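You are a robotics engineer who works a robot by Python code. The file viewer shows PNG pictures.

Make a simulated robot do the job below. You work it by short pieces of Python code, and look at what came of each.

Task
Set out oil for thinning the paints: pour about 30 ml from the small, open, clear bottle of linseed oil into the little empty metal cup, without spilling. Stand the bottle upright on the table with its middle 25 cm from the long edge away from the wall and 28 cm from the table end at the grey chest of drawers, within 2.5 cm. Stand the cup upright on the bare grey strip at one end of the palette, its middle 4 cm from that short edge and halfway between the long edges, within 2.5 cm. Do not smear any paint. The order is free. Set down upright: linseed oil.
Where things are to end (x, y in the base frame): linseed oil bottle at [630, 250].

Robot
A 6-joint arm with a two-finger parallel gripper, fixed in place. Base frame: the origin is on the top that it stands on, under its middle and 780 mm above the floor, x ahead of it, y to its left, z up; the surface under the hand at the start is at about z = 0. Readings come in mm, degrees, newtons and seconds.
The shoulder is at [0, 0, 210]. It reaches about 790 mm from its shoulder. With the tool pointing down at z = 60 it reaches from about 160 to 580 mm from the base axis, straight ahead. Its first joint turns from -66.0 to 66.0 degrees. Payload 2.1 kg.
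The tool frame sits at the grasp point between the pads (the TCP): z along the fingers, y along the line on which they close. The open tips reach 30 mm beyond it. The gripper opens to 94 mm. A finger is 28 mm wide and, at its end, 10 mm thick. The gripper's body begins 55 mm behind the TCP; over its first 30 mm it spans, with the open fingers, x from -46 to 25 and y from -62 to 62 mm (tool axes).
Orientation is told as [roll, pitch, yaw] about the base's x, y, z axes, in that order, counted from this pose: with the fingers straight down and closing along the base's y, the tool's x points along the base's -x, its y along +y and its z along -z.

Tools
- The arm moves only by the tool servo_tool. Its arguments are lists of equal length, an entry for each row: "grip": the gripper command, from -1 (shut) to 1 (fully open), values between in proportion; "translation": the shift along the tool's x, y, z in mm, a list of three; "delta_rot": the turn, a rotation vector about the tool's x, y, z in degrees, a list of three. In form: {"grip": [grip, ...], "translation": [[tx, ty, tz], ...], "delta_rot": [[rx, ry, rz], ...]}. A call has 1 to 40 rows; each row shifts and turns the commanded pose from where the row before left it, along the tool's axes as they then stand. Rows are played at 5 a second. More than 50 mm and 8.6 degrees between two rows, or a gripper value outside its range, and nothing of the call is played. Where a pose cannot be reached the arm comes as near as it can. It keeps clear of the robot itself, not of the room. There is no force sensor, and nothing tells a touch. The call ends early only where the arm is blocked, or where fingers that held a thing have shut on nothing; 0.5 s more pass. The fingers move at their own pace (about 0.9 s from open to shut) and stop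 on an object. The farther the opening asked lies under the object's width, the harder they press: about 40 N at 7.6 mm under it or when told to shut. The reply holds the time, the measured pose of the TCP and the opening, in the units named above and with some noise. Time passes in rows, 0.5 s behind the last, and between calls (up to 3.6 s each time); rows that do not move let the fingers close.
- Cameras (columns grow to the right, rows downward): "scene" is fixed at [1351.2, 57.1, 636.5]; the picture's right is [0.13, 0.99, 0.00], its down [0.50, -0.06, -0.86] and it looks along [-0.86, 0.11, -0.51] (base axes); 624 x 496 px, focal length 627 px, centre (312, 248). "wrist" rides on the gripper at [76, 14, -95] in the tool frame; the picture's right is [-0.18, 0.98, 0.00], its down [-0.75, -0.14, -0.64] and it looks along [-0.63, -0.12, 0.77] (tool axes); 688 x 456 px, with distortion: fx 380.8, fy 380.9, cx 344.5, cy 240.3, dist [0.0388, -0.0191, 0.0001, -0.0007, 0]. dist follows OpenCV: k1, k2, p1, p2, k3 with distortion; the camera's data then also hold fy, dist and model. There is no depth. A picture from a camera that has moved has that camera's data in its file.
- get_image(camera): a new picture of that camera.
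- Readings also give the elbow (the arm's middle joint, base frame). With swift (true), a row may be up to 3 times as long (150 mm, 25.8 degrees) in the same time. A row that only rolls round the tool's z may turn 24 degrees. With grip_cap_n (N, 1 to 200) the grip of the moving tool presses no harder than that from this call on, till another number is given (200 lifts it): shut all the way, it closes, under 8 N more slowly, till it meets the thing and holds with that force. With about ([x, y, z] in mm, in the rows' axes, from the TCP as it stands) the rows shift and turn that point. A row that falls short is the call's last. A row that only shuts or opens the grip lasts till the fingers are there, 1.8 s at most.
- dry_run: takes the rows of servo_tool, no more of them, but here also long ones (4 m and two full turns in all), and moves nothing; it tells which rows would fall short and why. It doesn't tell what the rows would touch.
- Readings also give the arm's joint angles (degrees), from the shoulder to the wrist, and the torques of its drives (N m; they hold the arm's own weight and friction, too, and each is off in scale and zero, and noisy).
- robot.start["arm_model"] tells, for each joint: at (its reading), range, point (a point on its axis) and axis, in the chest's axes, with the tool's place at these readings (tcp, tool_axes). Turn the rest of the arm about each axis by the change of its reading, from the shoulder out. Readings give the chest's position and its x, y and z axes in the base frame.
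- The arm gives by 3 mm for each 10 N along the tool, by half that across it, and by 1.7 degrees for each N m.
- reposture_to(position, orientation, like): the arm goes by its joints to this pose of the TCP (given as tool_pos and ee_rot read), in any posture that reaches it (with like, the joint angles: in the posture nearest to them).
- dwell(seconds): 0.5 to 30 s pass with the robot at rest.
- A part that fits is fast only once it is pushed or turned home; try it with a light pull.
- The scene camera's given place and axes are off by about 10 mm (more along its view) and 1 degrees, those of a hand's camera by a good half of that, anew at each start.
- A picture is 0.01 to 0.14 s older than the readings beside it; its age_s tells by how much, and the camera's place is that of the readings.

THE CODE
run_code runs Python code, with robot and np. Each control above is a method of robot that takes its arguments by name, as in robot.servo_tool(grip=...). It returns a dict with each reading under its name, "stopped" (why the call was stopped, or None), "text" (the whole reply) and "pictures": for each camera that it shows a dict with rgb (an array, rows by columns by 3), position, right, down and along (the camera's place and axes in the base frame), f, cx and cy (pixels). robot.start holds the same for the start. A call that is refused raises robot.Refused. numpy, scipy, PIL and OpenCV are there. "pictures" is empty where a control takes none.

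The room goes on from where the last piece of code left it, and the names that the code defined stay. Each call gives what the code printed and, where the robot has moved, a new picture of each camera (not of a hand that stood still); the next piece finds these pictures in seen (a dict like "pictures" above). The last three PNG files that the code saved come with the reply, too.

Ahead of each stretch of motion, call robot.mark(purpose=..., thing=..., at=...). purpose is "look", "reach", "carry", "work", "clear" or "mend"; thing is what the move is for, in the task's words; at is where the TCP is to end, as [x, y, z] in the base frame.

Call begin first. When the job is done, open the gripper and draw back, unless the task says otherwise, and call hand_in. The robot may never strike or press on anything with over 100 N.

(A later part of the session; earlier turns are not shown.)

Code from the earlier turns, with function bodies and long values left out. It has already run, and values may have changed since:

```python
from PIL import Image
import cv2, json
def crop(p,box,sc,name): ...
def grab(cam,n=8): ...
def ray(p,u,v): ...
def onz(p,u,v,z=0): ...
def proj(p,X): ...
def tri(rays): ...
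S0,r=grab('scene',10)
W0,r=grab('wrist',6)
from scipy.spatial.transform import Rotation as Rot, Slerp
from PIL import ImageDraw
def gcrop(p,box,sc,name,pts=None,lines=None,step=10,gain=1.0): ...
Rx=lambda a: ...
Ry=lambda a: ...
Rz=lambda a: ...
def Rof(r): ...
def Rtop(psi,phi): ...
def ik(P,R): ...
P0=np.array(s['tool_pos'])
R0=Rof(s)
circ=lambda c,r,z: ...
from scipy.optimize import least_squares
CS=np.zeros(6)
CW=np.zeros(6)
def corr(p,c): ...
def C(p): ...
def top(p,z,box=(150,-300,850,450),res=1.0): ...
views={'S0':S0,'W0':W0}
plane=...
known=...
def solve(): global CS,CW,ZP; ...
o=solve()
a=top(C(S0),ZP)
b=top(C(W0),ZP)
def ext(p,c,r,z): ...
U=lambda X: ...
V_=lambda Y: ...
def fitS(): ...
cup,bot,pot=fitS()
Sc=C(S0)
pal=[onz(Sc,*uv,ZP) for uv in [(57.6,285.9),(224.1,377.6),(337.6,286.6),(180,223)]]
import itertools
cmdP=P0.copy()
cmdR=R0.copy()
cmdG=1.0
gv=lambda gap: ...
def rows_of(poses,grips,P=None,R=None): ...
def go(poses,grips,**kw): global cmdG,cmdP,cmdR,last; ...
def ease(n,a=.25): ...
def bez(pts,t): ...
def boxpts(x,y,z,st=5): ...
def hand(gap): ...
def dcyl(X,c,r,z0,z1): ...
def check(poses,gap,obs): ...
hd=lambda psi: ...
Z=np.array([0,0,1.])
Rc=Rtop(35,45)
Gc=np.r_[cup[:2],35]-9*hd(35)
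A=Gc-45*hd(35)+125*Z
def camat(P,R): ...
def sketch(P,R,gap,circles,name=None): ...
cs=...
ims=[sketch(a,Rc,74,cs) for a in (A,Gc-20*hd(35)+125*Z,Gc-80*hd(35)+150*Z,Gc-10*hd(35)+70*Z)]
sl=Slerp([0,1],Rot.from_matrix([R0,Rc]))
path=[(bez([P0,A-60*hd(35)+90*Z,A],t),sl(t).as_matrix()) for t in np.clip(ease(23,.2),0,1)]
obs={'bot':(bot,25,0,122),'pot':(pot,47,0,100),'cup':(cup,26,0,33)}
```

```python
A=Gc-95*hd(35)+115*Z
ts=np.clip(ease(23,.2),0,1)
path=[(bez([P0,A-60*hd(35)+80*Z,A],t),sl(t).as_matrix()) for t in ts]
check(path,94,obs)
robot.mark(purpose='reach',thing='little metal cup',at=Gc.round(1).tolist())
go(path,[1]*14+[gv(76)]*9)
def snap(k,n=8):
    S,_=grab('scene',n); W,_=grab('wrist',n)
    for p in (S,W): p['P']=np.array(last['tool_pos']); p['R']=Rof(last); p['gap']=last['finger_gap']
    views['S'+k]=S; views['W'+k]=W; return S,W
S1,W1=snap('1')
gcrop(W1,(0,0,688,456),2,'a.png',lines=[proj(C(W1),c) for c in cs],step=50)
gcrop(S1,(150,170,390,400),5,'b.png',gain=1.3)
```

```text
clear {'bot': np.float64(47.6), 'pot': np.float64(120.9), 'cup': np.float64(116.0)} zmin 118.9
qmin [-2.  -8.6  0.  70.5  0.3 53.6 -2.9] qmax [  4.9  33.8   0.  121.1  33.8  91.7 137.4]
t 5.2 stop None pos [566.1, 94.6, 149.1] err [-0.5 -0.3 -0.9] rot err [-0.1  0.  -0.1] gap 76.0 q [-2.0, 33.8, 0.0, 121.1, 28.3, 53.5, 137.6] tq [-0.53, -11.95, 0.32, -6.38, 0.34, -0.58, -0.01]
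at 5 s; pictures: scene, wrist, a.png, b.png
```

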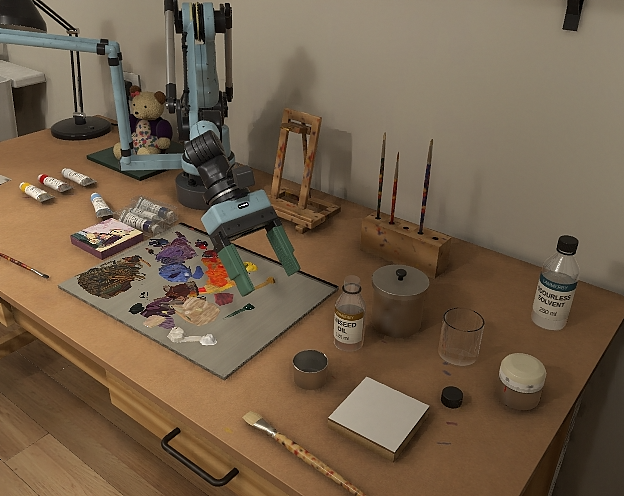

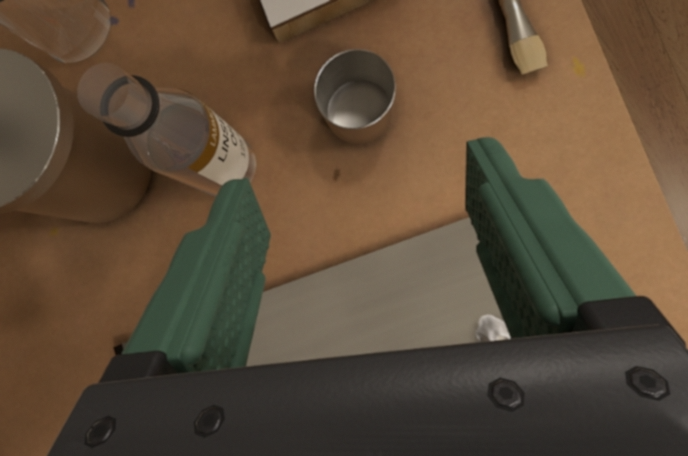

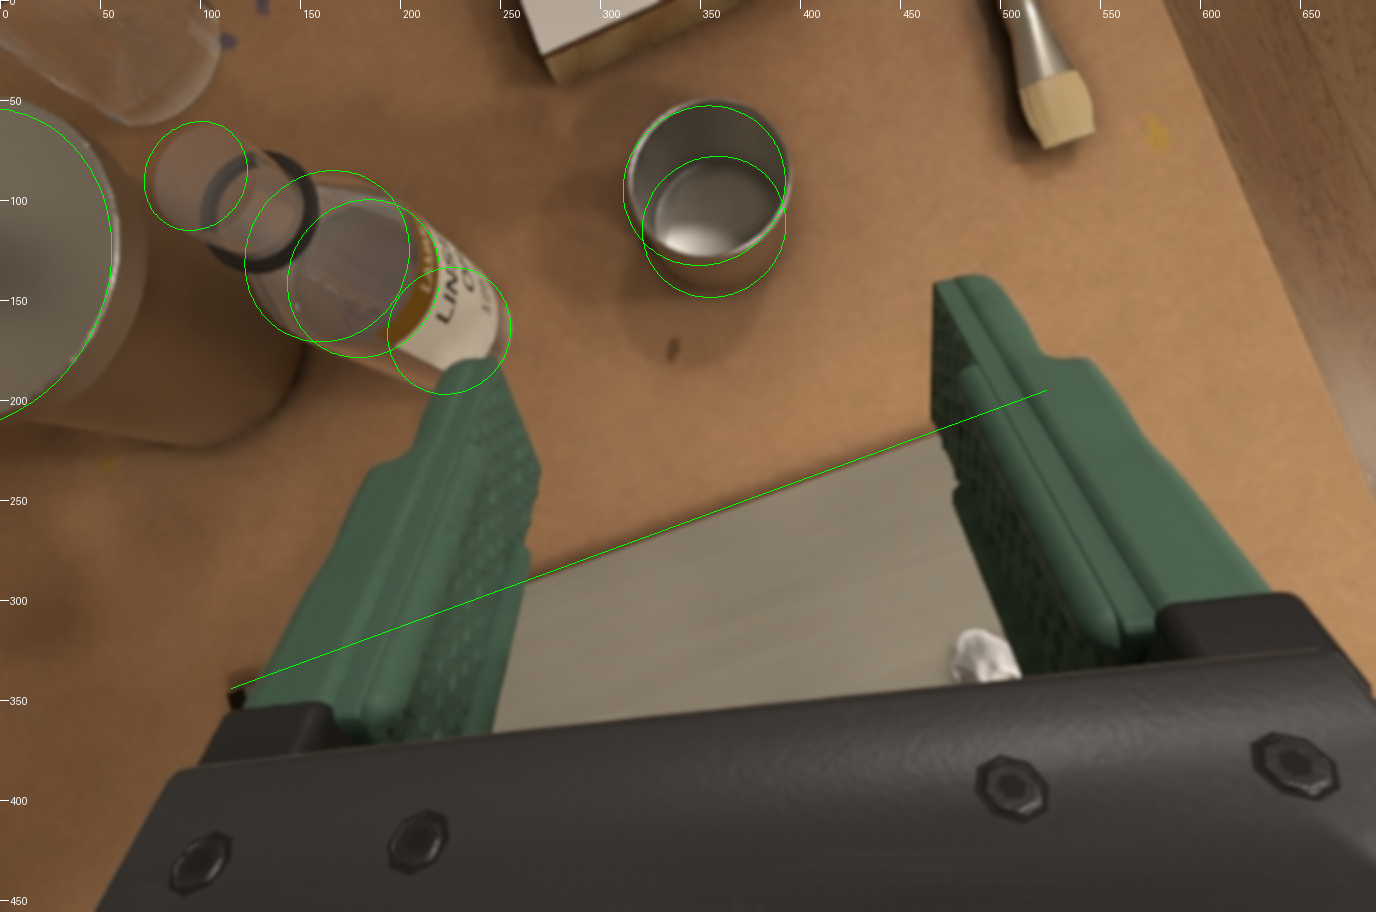

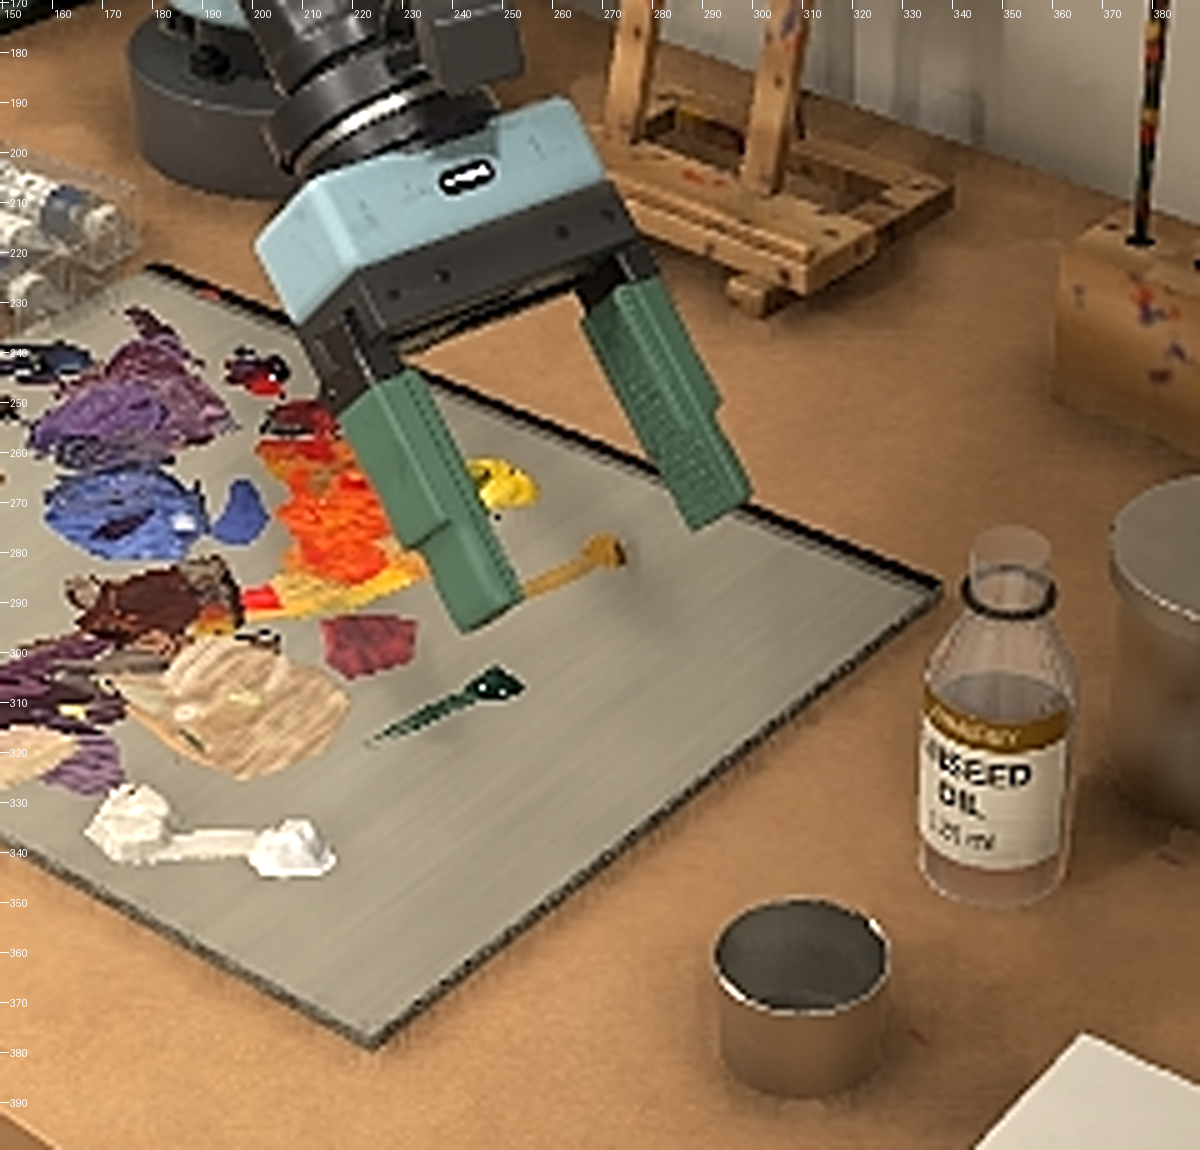

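```python
gcrop(W1,(60,45,270,210),6,'a.png',gain=1.7)
gcrop(W1,(255,10,415,190),6,'b.png',gain=1.6)
h=38
gcrop(S1,(220,245,310,305),12,'c.png',gain=1.3,pts=proj(C(S1),[S1['P']+S1['R']@np.array(a) for a in [(14,-h,30),(-14,-h,30),(14,h,30),(-14,h+10,30),(14,h+10,30)]]))
def blob(p,u,v,r=6,ch=None):
    a=p['fl'][int(v)-r:int(v)+r+1,int(u)-r:int(u)+r+1]
    bg=np.median(a.reshape(-1,3),0); d=np.linalg.norm(a-bg,axis=2) if ch is None else (bg-a)[...,ch]
    w=np.clip(d-0.4*d.max(),0,None); yy,xx=np.mgrid[-r:r+1,-r:r+1]
    return (int(u)+(w*xx).sum()/w.sum(),int(v)+(w*yy).sum()/w.sum())
sp1={'S0':blob(S0,333,376,4,1),'W1':blob(W1,336,174,10,1),'W0':blob(W0,501,234,4,1)}
sp2={'S0':blob(S0,228,430,7,2),'W1':blob(W1,579,66,14,2),'W0':blob(W0,427,303,7,2)}
for f in (sp1,sp2):
    for k in f: print(k,np.array(f[k]),onz(C(views[k]),*f[k],0))
```

```text
S0 [332.5 376.6] [654.2 188.8   0. ]
W1 [336.1 173.9] [606.  147.6   0. ]
W0 [503.1 232.7] [604.8 150.   -0. ]
S0 [227.4 429.4] [742.1  31.3   0. ]
W1 [578.2  67.2] [739.3  32.8   0. ]
W0 [420.3 310. ] [758.3  21.3   0. ]
at 5 s; pictures: a.png, b.png, c.png
```

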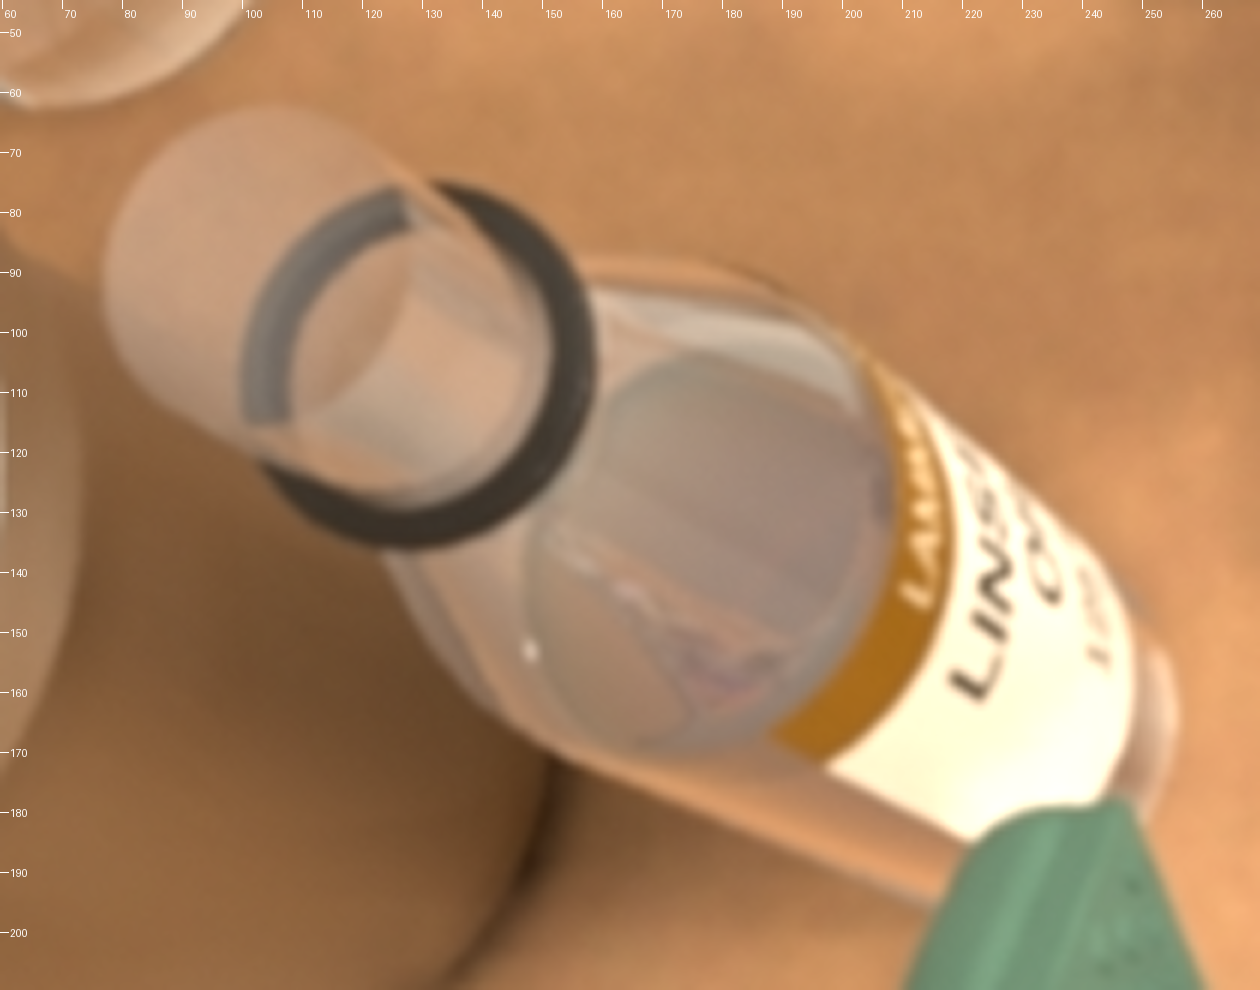

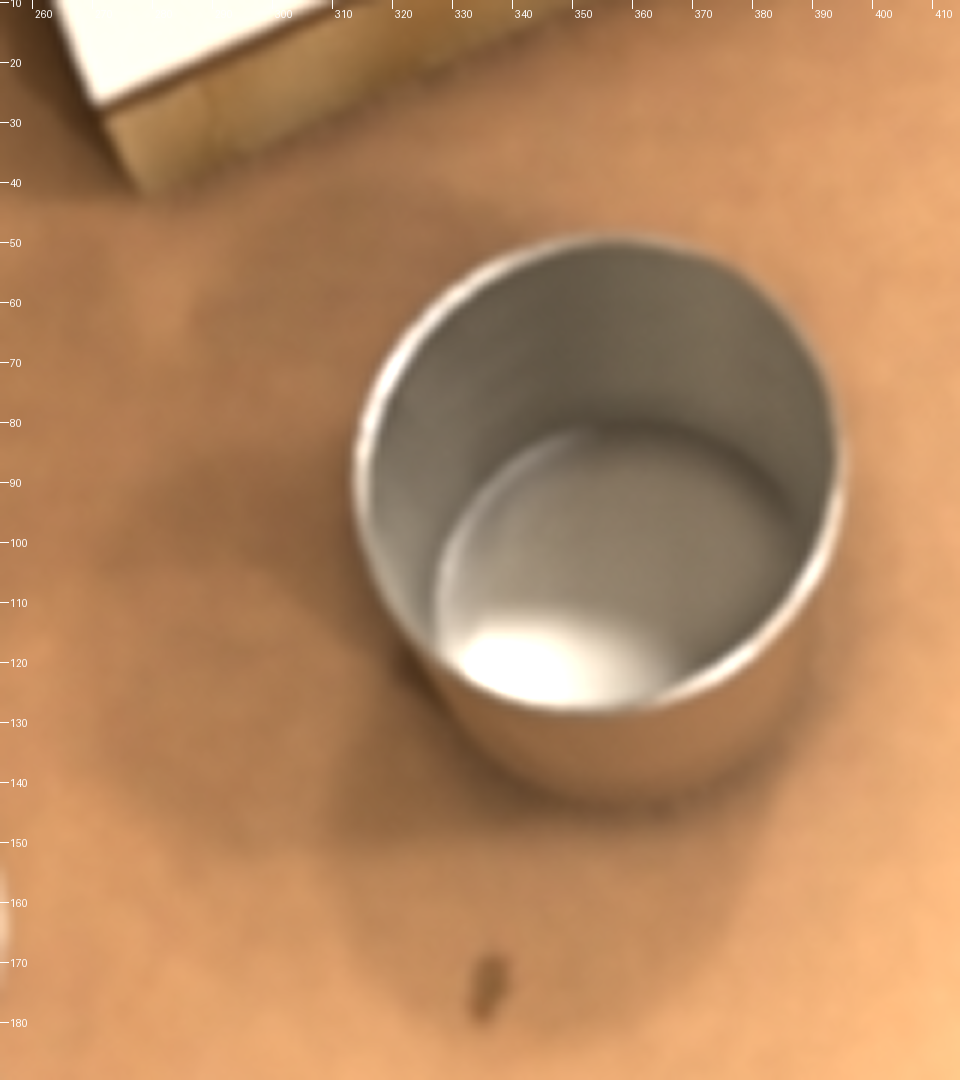

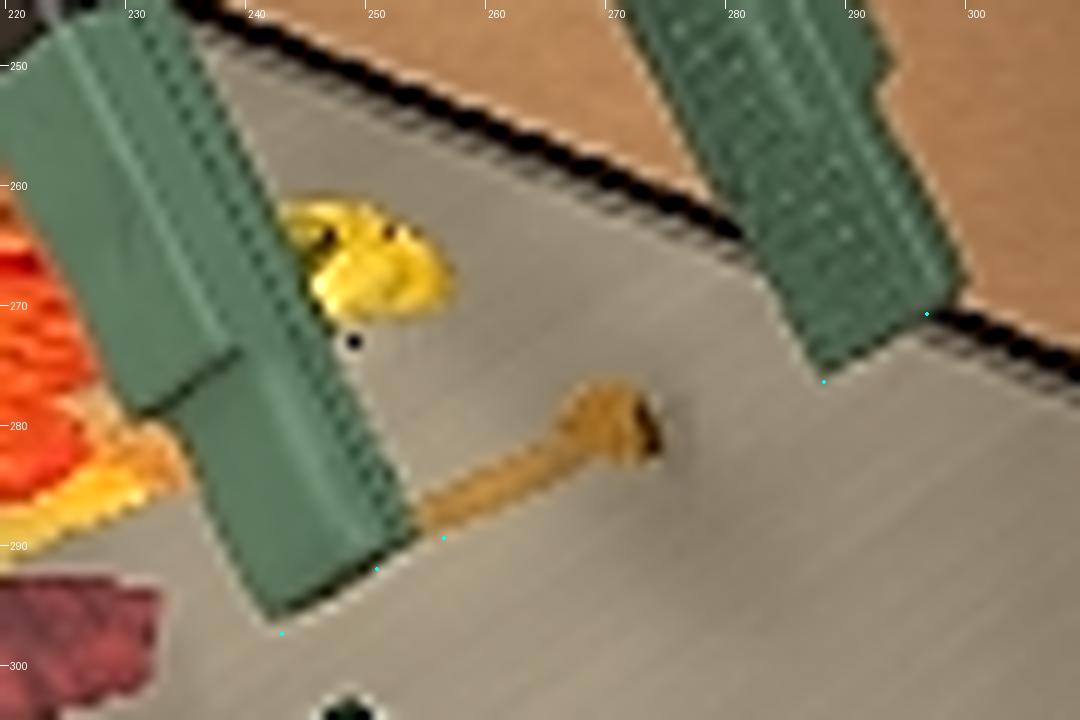

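```python
def px(pts,x0,y0,sc): return [(x0+(X+.5)/sc-.5,y0+(Y+.5)/sc-.5) for X,Y in pts]
def onzs(p,uvs,z):
    uvs=np.array(uvs,float).reshape(-1,2)
    if 'dist' in p:
        K=np.array([[p['f'],0,p['cx']],[0,p['fy'],p['cy']],[0,0,1]]); xy=cv2.undistortPoints(uvs[:,None],K,np.array(p['dist'],float))[:,0]
    else: xy=(uvs-[p['cx'],p['cy']])/p['f']
    d=xy[:,:1]*p['right']+xy[:,1:]*p['down']+p['along']; o=p['position']
    return o+d*((z-o[2])/d[:,2:])
def cres(p,uvs,c,r,z):
    X=onzs(p,uvs,z); d=X[:,:2]-c[:2]; n=d/np.linalg.norm(d,axis=1)[:,None]
    Y=np.c_[c[:2]+r*n,X[:,2]]; a=proj(p,Y); t=proj(p,Y+np.c_[-n[:,1],n[:,0],0*n[:,0]]*.1)-a; t/=np.linalg.norm(t,axis=1)[:,None]
    e=a-np.array(uvs); return e[:,0]*t[:,1]-e[:,1]*t[:,0]
T1=lambda a:S1['P']+S1['R']@np.array(a,float)
known+=[('S1',T1((-14,-38,30)),(288.2,276.0),.6),('S1',T1((14,38,30)),(255.0,289.0),.6),('S1',T1((14,-38,30)),(296.8,270.3),.8)]
known+=[('W1',T1(a),uv,1.5) for a,uv in [((14,-38,30),(247,177.5)),((-14,-38,30),(270.5,234)),((14,38,30),(466.5,141)),((-14,38,30),(465,208))]]
table=[{'W1':sp1['W1'],'W0':sp1['W0']},{'S0':sp2['S0'],'W1':sp2['W1']}]
free=[{'S0':(366.6,376.2),'W1':(270.8,27.6)}]
circles={'cup':{'W1':px([(610,235),(500,267),(420,335),(372,420),(361,490),(385,580),(560,708),(680,695),(770,630),(825,555),(843,460),(810,335),(720,252)],255,10,6),
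 'S0':px([(93,703),(333,708),(213,627),(213,789),(112,752),(305,656),(300,764),(125,650)],280,260,7)},
 'mouth':{'W1':px([(272,103),(200,120),(140,175),(103,290),(125,365),(410,250),(385,340),(320,410),(340,120)],60,45,6),
 'S0':px([(325,86),(260,105),(395,107),(421,145),(233,140)],325,268,12)},
 'oil':{'W1':px([(700,352),(640,378),(605,410),(550,500),(527,580),(535,660),(580,720),(660,748)],60,45,6),
 'S0':px([(305,438),(220,452),(165,485),(400,458),(460,500)],325,268,12)}}
edge={'W1':[(270,288.5),(350,259.5),(460,219.5)]}
def solve2(x0):
    global CS,CW,ZP
    def res(x):
        V={k:corr(p,x[6:12] if 'dist' in p else x[:6]) for k,p in views.items()}
        out=[x[:3]/np.array([8,8,14]),x[3:6]/0.8,x[6:9]/4,x[9:12]/0.5,[(x[12]-5)/2]]
        for k,X,uv,sg in known: out.append((proj(V[k],X)[0]-uv)/sg)
        for fs,z in((plane,x[12]),(table,0)):
          for f in fs:
            ks=list(f); ws=np.array([4. if k[0]=='W' else 1. for k in ks])
            X=np.average([onz(V[k],*f[k],z) for k in ks],0,ws)
            for k in ks: out.append((proj(V[k],X)[0]-f[k])/0.8)
        for f in free:
            X,_=tri([ray(V[k],*f[k]) for k in f])
            for k in f: out.append((proj(V[k],X)[0]-f[k])/0.8)
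        for i,(n,f) in enumerate(circles.items()):
            c=x[13+4*i:17+4*i]
            for k in f: out.append(cres(V[k],f[k],c,c[2],c[3])/0.8)
        out.append((x[17:19]-x[21:23])/0.5)
        return np.concatenate(out)
    o=least_squares(res,x0,loss='soft_l1')
    CS,CW,ZP=o.x[:6],o.x[6:12],o.x[12]
    print('CS',np.round(CS,2).tolist(),'CW',np.round(CW,2).tolist(),'zp',ZP,'rms',np.sqrt(np.mean(o.fun**2)))
    print(o.x[13:].reshape(-1,4))
    print('sd',np.round(np.sqrt(np.diag(np.linalg.inv(o.jac.T@o.jac))),2).tolist()); return o
o=solve2(np.r_[CS,CW,ZP,cup,bot[:2],12,121,bot[:2],22,58]); print(o.fun)
fitS()
cupf,mouth,oil=o.x[13:].reshape(-1,4)
Sc=C(S0); pal=[onz(Sc,*uv,ZP) for uv in [(57.6,285.9),(224.1,377.6),(337.6,286.6),(180,223)]]; print(np.array(pal))
cs=[circ(cupf,cupf[2],z) for z in(0,cupf[3])]+[circ(oil,24,z) for z in(2,73)]+[circ(mouth,mouth[2],mouth[3]),circ(oil,oil[2],oil[3]),np.linspace(pal[1],pal[2],20)]
gcrop(W1,(60,30,420,300),4,'a.png',lines=[proj(C(W1),c) for c in cs],step=20,gain=1.5)
gcrop(S0,(280,260,390,400),8,'b.png',lines=[proj(C(S0),c) for c in cs],gain=1.5)
gcrop(S0,(200,350,260,390),16,'c.png',gain=1.5,step=5,pts=proj(Sc,[pal[1],pal[1]-ZP*Z]))
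```

```text
CS [4.04, 1.28, -6.41, 0.17, 0.32, -0.7] CW [-4.84, -3.43, 2.85, -0.16, -0.26, 0.18] zp 6.020292554026805 rms 1.0161365397988582
[[654.4 154.2  25.5  35. ]
 [576.3 227.3  12.  121. ]
 [576.2 227.4  21.3  59.7]]
sd [3.96, 2.96, 3.27, 0.17, 0.23, 0.12, 0.66, 0.61, 0.9, 0.13, 0.12, 0.21, 0.87, 0.55, 0.51, 0.2, 0.93, 0.58, 0.94, 0.16, 0.89, 0.64, 0.94, 0.95, 1.56]
[ 0.5  0.2 -0.5  0.2  0.4 -0.9 -1.2 -0.9  0.7 -0.3 -0.5  0.4  0.5  2.9
  0.8  3.6  2.2  1.   0.8  0.9  1.5 -0.7 -0.3 -0.3  0.   1.2  0.1 -0.2
  0.5  2.   0.5 -0.2  0.4 -1.2 -1.9 -0.6 -0.1 -4.6 -2.8 -3.7 -2.4 -0.1
 -0.7  0.4  0.5 -0.3 -0.3  0.   0.  -0.1 -0.   0.  -0.  -0.4  1.1 -0.1
 -0.6 -1.1  0.5  0.3 -0.4  0.6 -0.2 -0.3  0.1 -1.1  0.2 -0.5  0.3  0.9
 -1.1  0.7 -0.4 -0.1  0.1 -0.4 -0.2  0.  -0.4 -0.6  0.2  0.5 -0.3  0.2
  0.6 -0.5  0.1 -0.5  0.1  1.  -0.6 -0.1  0.1  0.1 -0.2  0.1 -0.   0.1
  0.1  0.3 -0.3 -0.1  0.1 -0.2 -0.3  0.5  0.2  0.1 -0.3 -0.4 -0.6  0.3
  0.5  0.1 -0.8 -1.7  0.2  2.1  1.1 -3.1 -0.  -0.2 -0.1 -0.   0.1  0.2
 -0.2]
cup [651.5 154.8  25.9  32.2] [-0.  0.  0. -0. -0.]
bot [575.6 227.   24.3  12.  121. ] [-0.1 -0.1 -0.   0.1  0.1  0. ]
pot [527.3 317.4  46.2  83.3] [ 0.1 -0.1 -0.2  0.1  0. ]
[[ 368.9 -267.1    6. ]
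 [ 645.    28.3    6. ]
 [ 424.4  233.7    6. ]
 [ 147.3  -62.5    6. ]]
at 5 s; pictures: a.png, b.png, c.png
```

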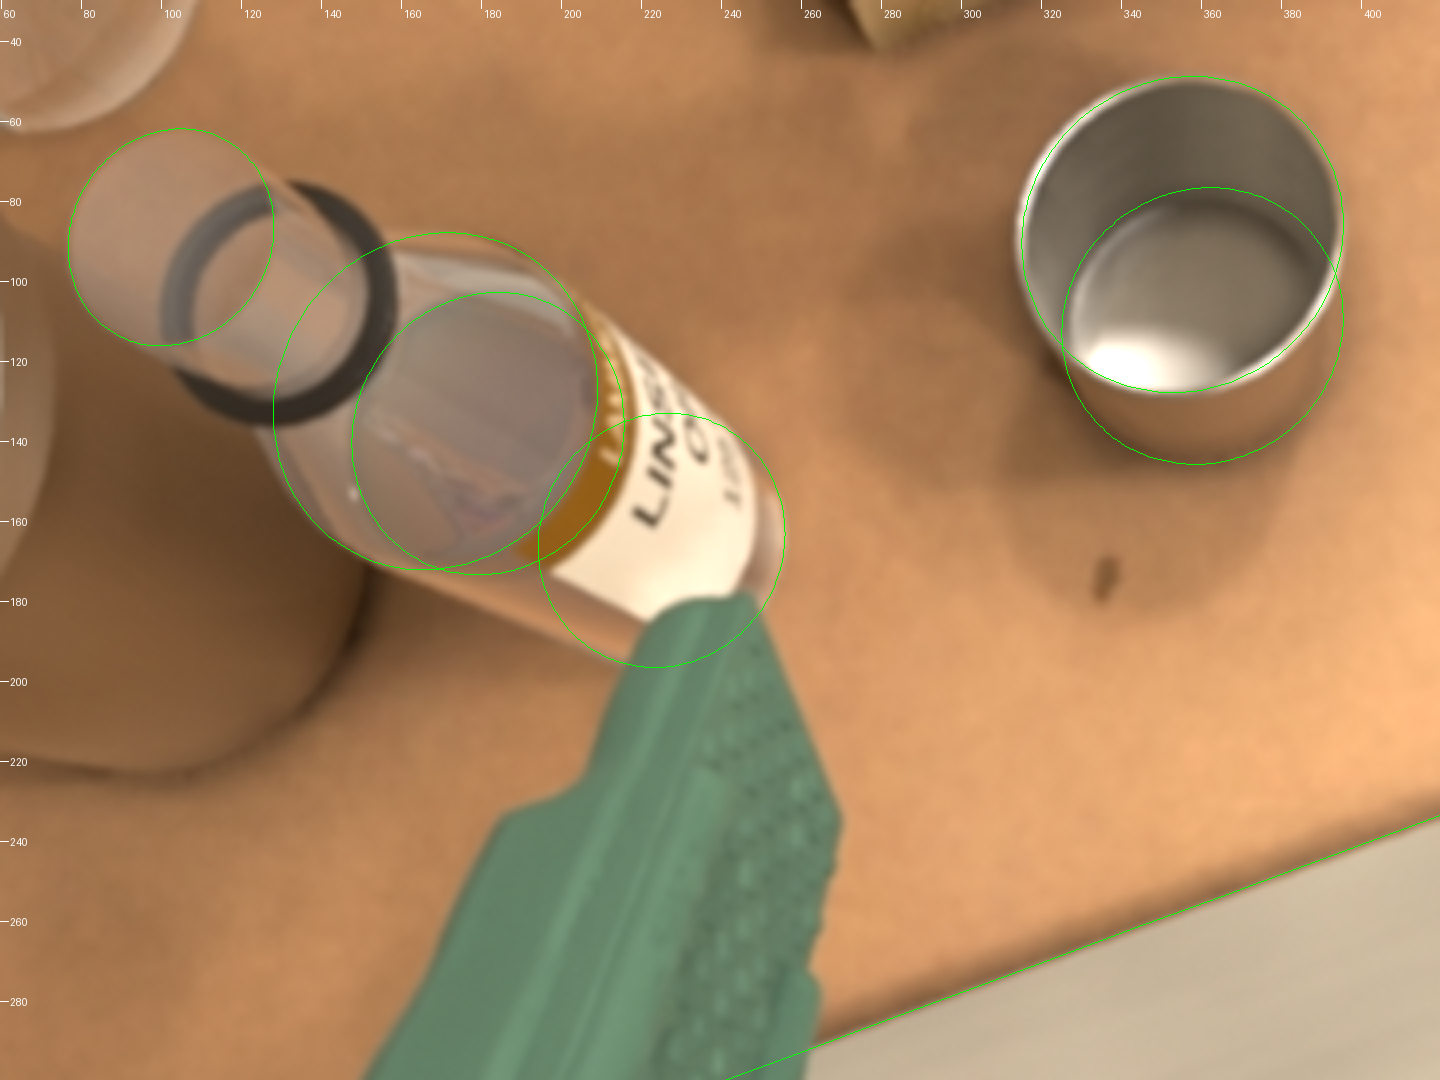

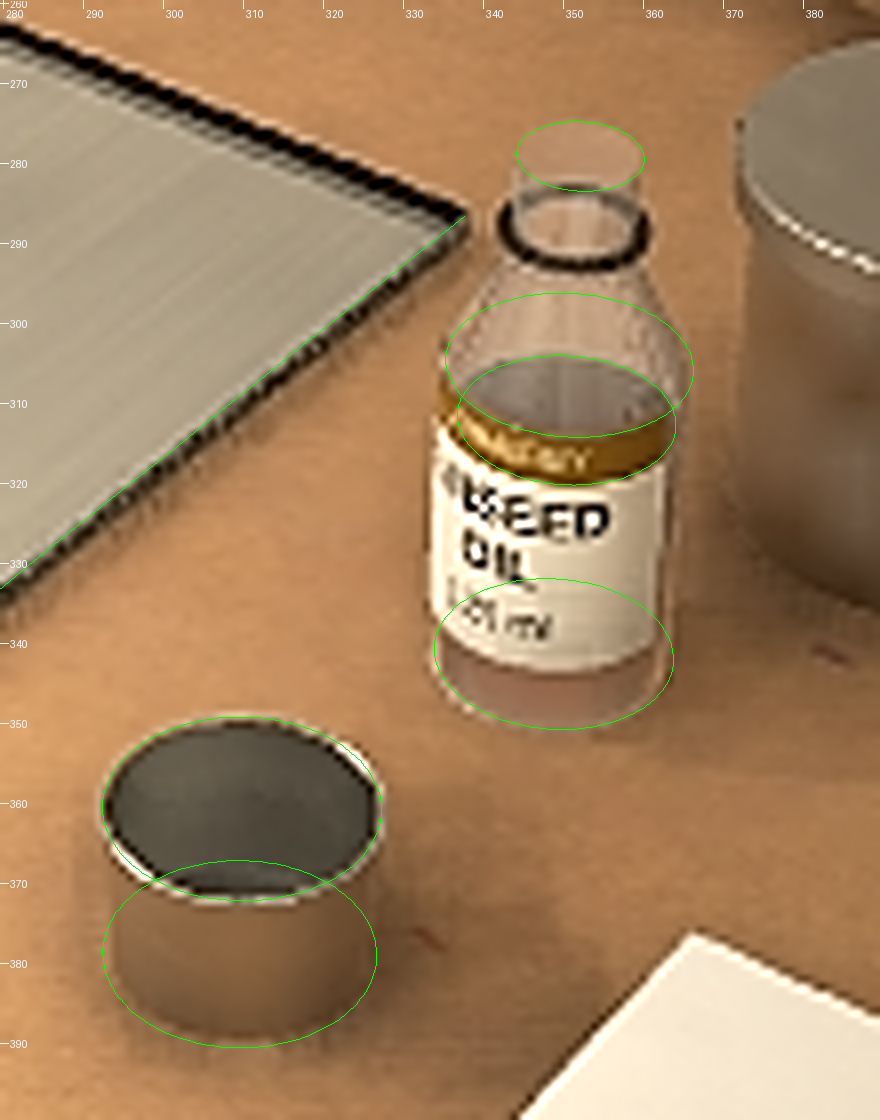

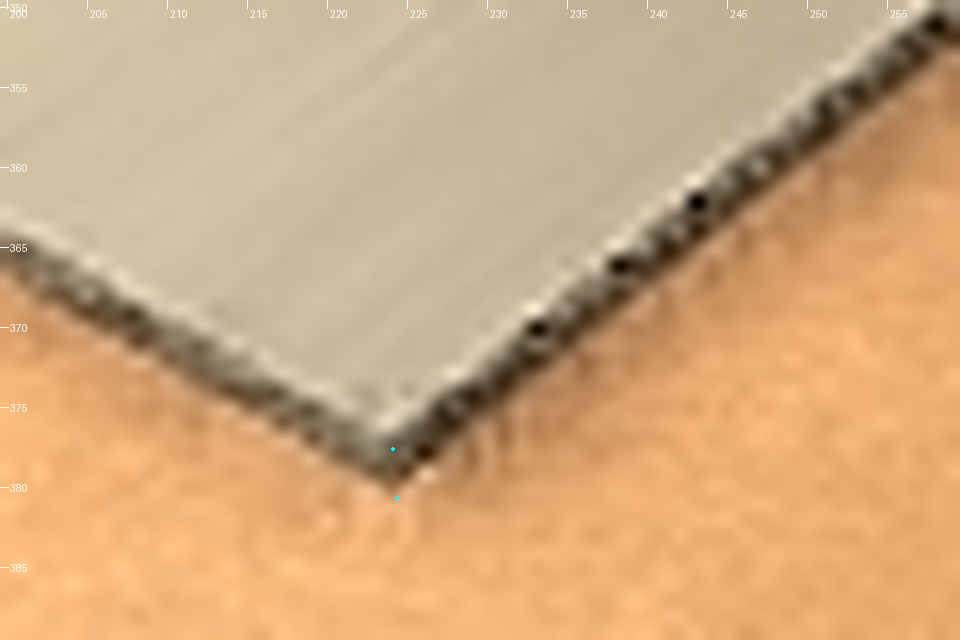

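```python
cupc=np.array([654.0,154.5,0]); botc=np.array([576.1,227.2,0])
Gc=cupc+37*Z-9*hd(35)
path=[(bez([A,Gc-25*hd(35)+45*Z,Gc],t),Rc) for t in ease(10,.35)]
obs={'bot':(botc,25,0,122),'pot':(pot,47,0,100),'cup':(cupc,26,0,35)}
check(path,76,obs)
go(path,gv(76))
go([(Gc,Rc)],-1,grip_cap_n=14)
S2,W2=snap('2')
gcrop(S2,(220,260,390,400),7,'a.png',gain=1.4,lines=[proj(C(S2),circ(cupf,25.5,35))])
gcrop(W2,(220,80,520,320),4,'b.png',gain=1.4,lines=[proj(C(W2),circ(cupf,25.5,35))],step=20)
```

```text
clear {'bot': np.float64(26.1), 'pot': np.float64(106.5), 'cup': np.float64(12.0)} zmin 5.9
qmin [ -7.5  34.7   0.  121.3  24.8  51.2 137.6] qmax [ -2.2  65.9   0.  123.5  28.5  53.6 143.6]
t 7.5 stop None pos [645.9, 148.9, 36.6] err [-0.7 -0.4 -0.4] rot err [-0.2  0.  -0. ] gap 76.1 q [-7.4, 65.5, 0.0, 123.4, 24.6, 51.1, 143.7] tq [-0.63, -14.23, 0.29, -6.36, 0.37, -0.53, 0.0]
t 10.0 stop None pos [645.8, 149.1, 36.6] err [-0.8 -0.2 -0.4] rot err [-0.2  0.  -0. ] gap 50.5 q [-7.4, 65.5, 0.0, 123.4, 24.6, 51.1, 143.7] tq [0.02, -14.34, 0.27, -6.35, 0.37, -0.58, -0.02]
at 10 s; pictures: scene, wrist, a.png, b.png
```

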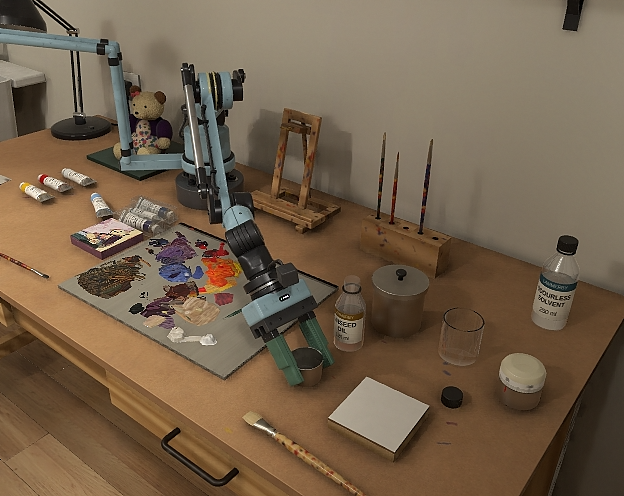

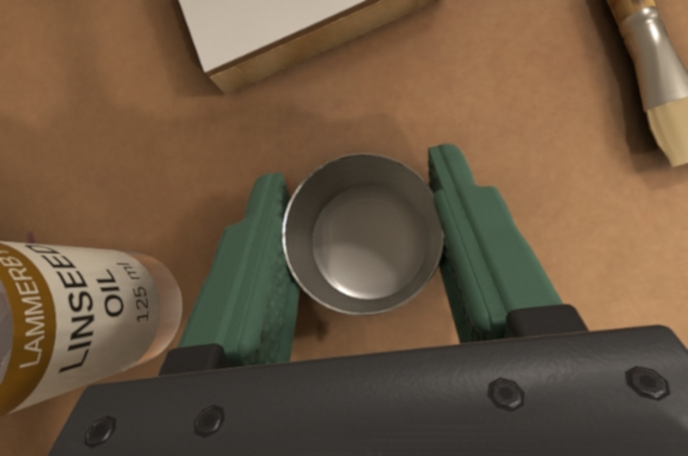

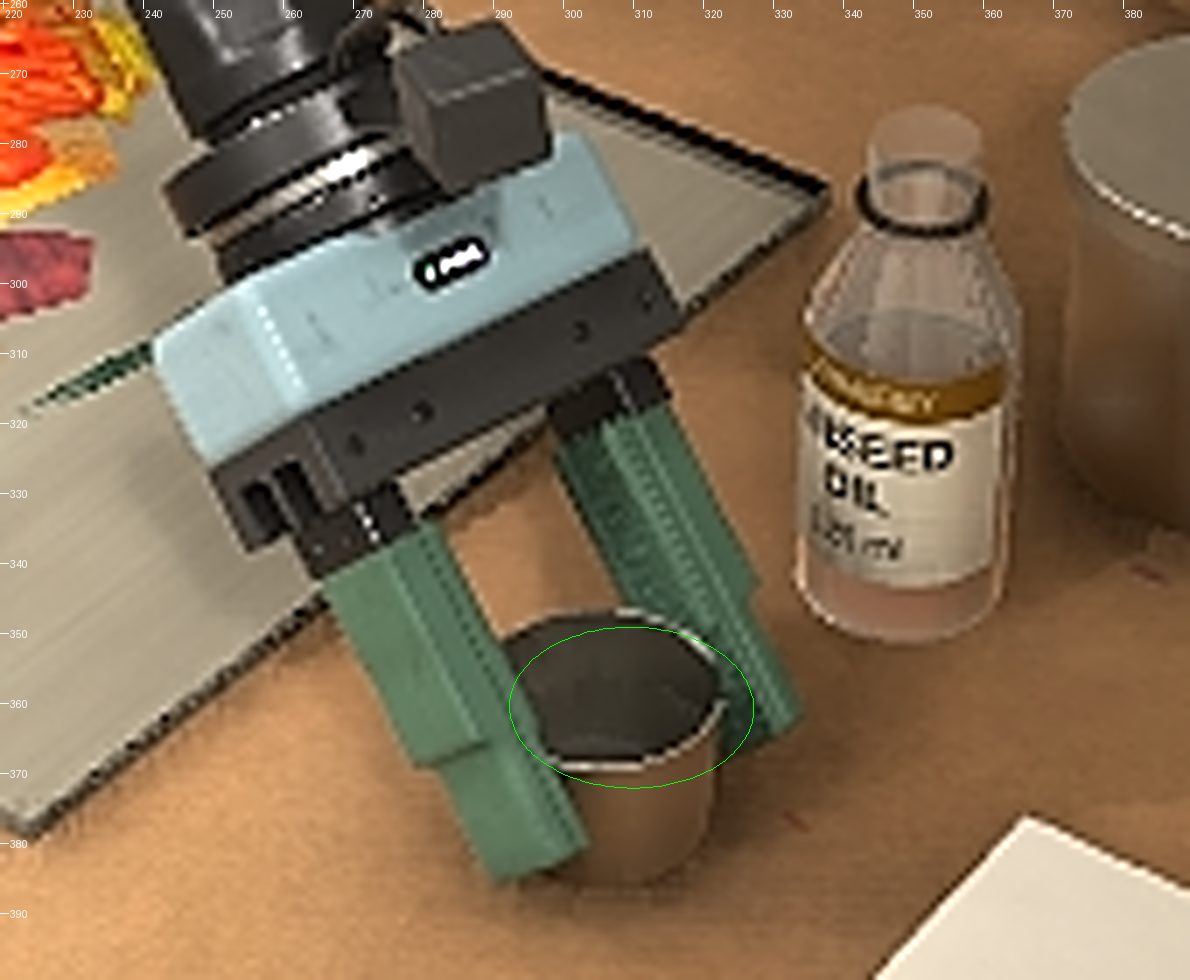

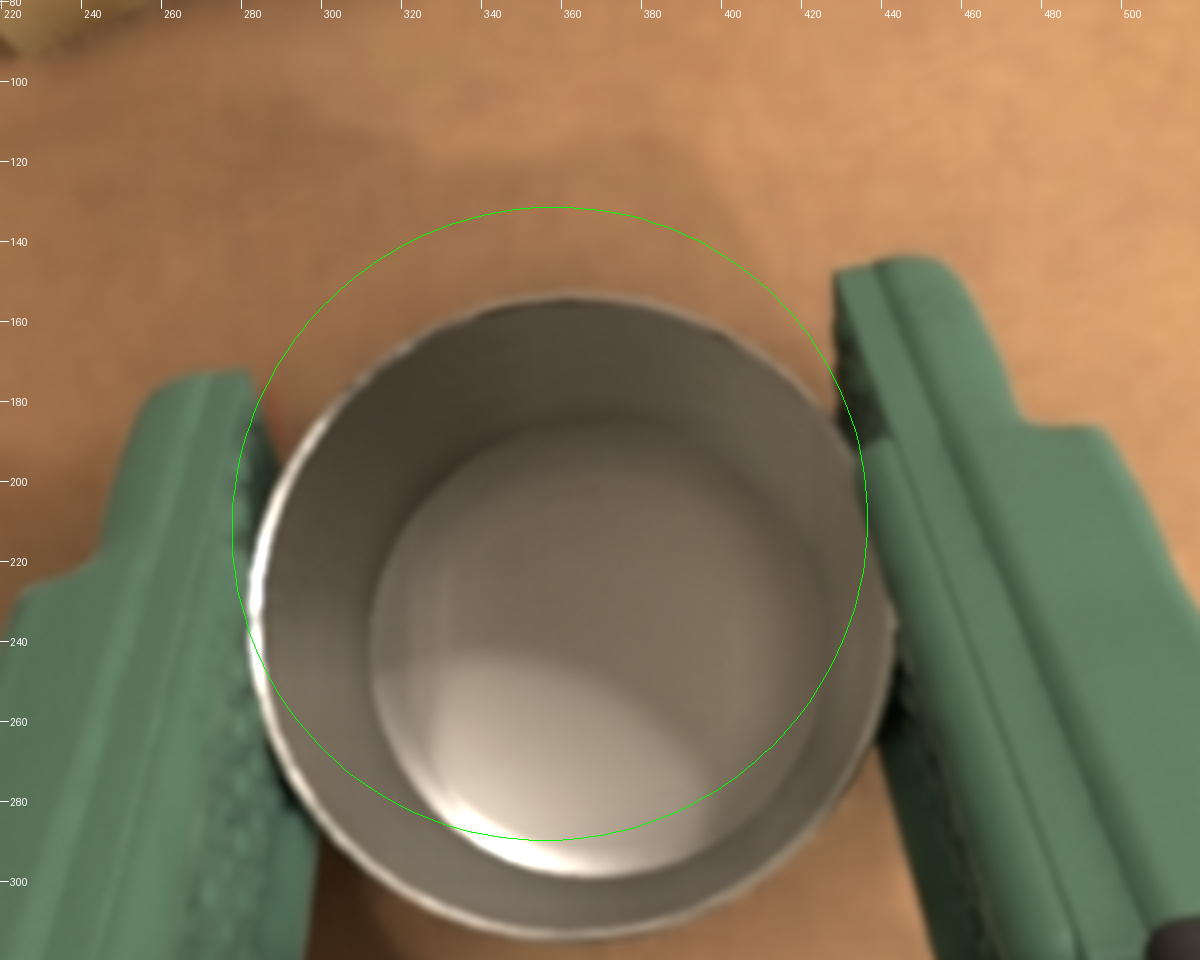

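```python
rimW=px([(570,295),(460,318),(405,348),(325,420),(275,505),(255,600),(262,700),(310,810),(400,890),(480,925),(565,937),(680,915),(770,868),(850,780),(893,630),(780,375),(690,320)],220,80,4)
botW=px([(590,421),(500,442),(420,505),(380,575),(370,650),(390,745),(450,828),(520,866),(590,877),(690,855)],220,80,4)
rimS=px([(605,609),(540,622),(680,628),(725,700),(680,748),(610,768),(560,764)],220,260,7)
Wc,Sc2=C(W2),C(S2)
o2=least_squares(lambda c:np.r_[cres(Wc,rimW,c,c[2],c[3]),cres(Sc2,rimS,c,c[2],c[3])],cupf); print('rim',o2.x,o2.fun)
for z in (1,2,3):
    o3=least_squares(lambda c:cres(Wc,botW,c,c[2],z),cupf[:3]); print('floor',z,o3.x,o3.fun)
print('in hand',Rz(-35)@(np.r_[o2.x[:2],0]-W2['P']))
print('canvas',tri([ray(C(S0),366.6,376.2),ray(C(W1),270.8,27.6),ray(Wc,204.5,73)]))
print('canvas foot',onz(Wc,223,93.5),onz(C(W1),279.5,42.5))
print('spot',onz(Wc,*blob(W2,323,329,14,1)),onz(C(W1),*sp1['W1']))
c2=o2.x
gcrop(W2,(0,200,240,456),4,'a.png',gain=1.4,lines=[proj(Wc,circ(botc,24.3,z)) for z in (2,17,73)],step=20)
gcrop(S2,(275,335,340,395),14,'b.png',gain=1.5,lines=[proj(Sc2,circ(c2,c2[2],c2[3])),proj(Sc2,circ(c2,24,0))])
```

```text
rim [648.5 149.1  25.4  35.6] [ 0.8  0.4 -0.2 -0.4 -0.2 -0.5  0.1  1.   0.2 -0.  -0.2 -0.8 -0.   0.6
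  0.1 -0.5 -0.1  0.1 -0.1 -0.1  0.1 -0.4  0.   0.2]
floor 1 [648.3 149.2  23.2] [ 0.1  0.2 -0.   0.1 -0.5 -0.3  0.6  0.4 -0.  -0.4]
floor 2 [648.2 149.1  23.1] [ 0.1  0.2 -0.   0.1 -0.5 -0.3  0.6  0.4 -0.  -0.4]
floor 3 [648.2 149.   22.9] [ 0.1  0.2 -0.   0.1 -0.5 -0.3  0.6  0.4 -0.  -0.4]
in hand [  2.2  -1.6 -36.6]
canvas (array([677.5, 235.1,  16.9]), [np.float64(0.12328642144797537), np.float64(0.7997514450159523), np.float64(0.8071077003327182)])
canvas foot [677.8 235.7   0. ] [676.6 233.3   0. ]
spot [608.6 152.9   0. ] [606.  148.9   0. ]
at 10 s; pictures: a.png, b.png
```

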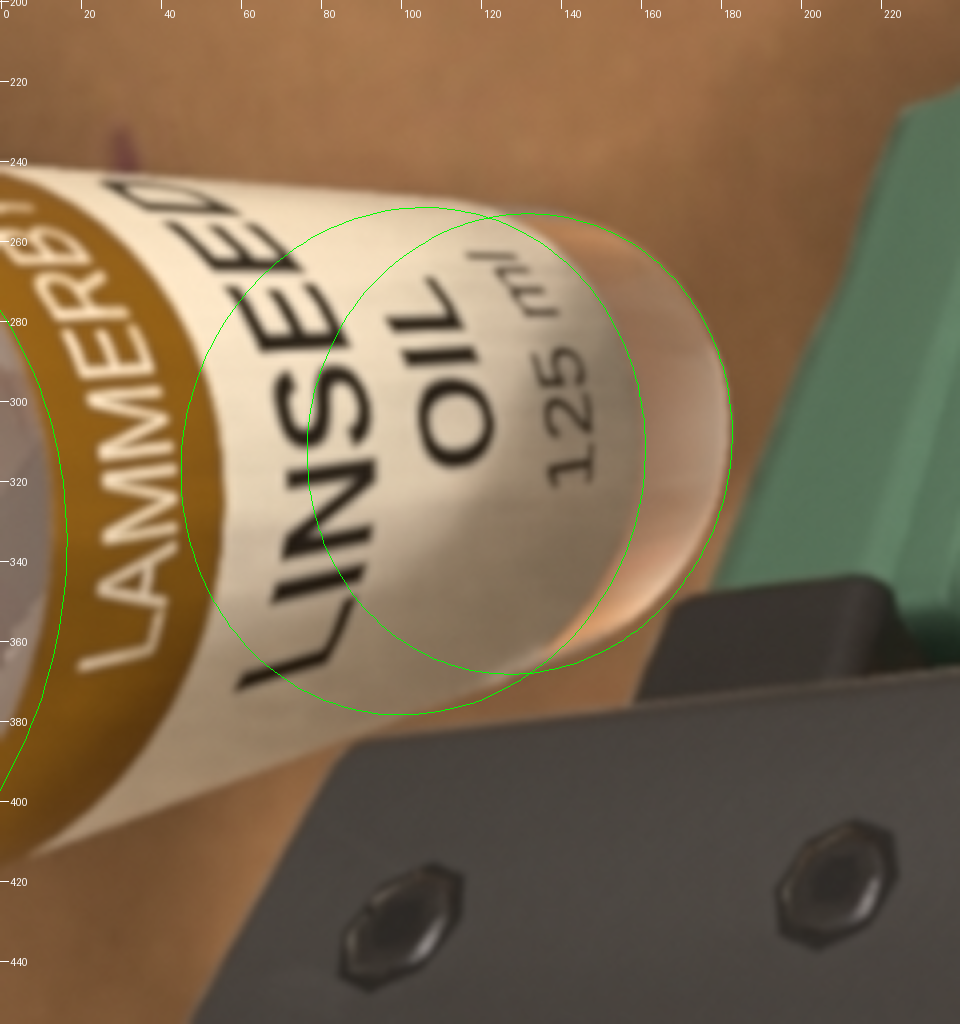

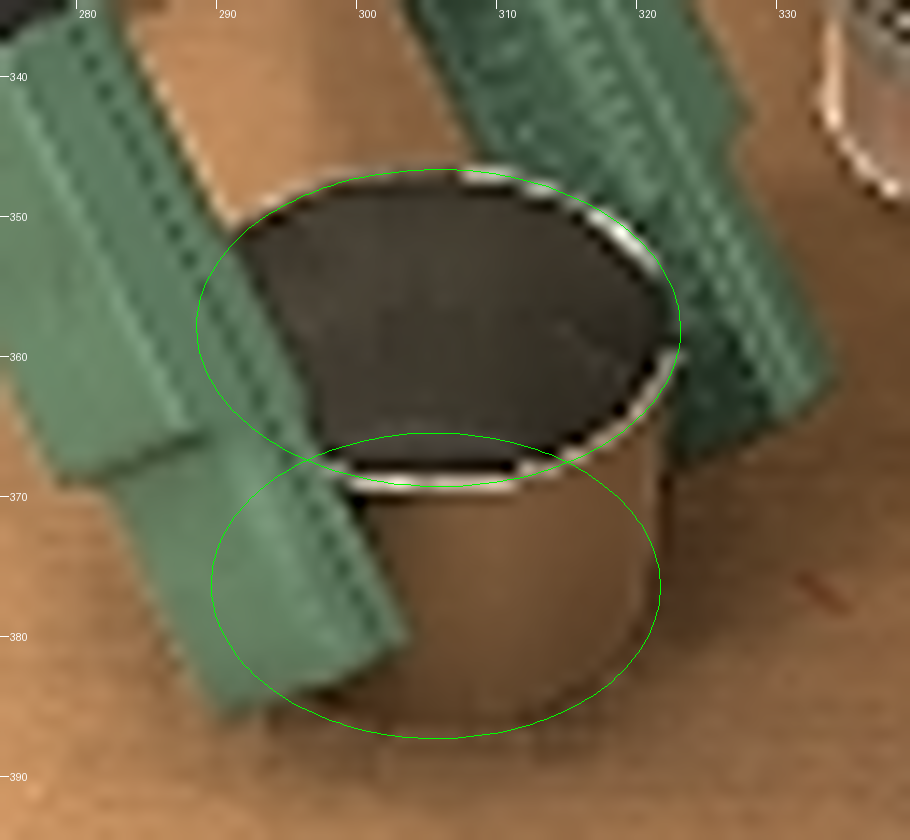

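```python
mid=(pal[1]+pal[2])/2; e=pal[2]-pal[1]; n=np.cross(Z,e); n/=np.linalg.norm(n)
tc=mid+40*n; print('target',tc,n)
off=np.r_[c2[:2],0]-np.r_[W2['P'][:2],0]
Pc=np.r_[tc[:2],37+6-0.2]-off+np.array([.5,.2,0])
path=[(bez([Gc,Gc+45*Z-10*hd(20),Pc+45*Z,Pc],t),Rc) for t in ease(15,.4)]
print(np.array([p for p,_ in path]))
check(path,51,{k:obs[k] for k in('bot','pot')})
robot.mark(purpose='carry',thing='little metal cup',at=Pc.round(1).tolist())
go(path,-1)
S3,W3=snap('3')
c3=np.r_[W3['P'][:2]+off[:2],25.4,41.6]
gcrop(S3,(220,260,340,360),9,'a.png',gain=1.4,lines=[proj(C(S3),circ(c3,25.4,41.6)),proj(C(S3),circ(c3,24,6))])
gcrop(W3,(220,80,520,320),4,'b.png',gain=1.4,pts=rimW+botW,step=20)
```

```text
target [507.4 101.7   6. ] [-0.7 -0.7  0. ]
[[646.3 149.2  38.2]
 [645.1 148.8  41.8]
 [641.9 147.7  47.4]
 [635.2 145.4  54.4]
 [623.5 141.5  61.8]
 [605.8 135.5  68.5]
 [583.8 128.2  72.8]
 [561.1 120.6  73.7]
 [539.8 113.5  71.3]
 [523.3 108.   66. ]
 [513.1 104.6  59.5]
 [507.8 102.8  53. ]
 [505.7 102.1  47.6]
 [505.2 102.   44. ]
 [505.2 102.   42.8]]
clear {'bot': np.float64(27.5), 'pot': np.float64(108.0)} zmin 7.1
qmin [ -7.5  39.2   0.  122.9  24.8  51.2 138.8] qmax [ -3.3  65.6   0.  149.6  27.7  53.  143.6]
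t 13.2 stop None pos [505.5, 101.6, 43.5] err [ 0.3 -0.4  0.7] rot err [-0.  -0.1 -0.1] gap 50.5 q [-3.4, 41.3, 0.0, 149.5, 27.6, 52.8, 139.0] tq [0.61, -9.54, 0.16, -3.82, -0.02, 0.08, -0.12]
at 13 s; pictures: scene, wrist, a.png, b.png
```

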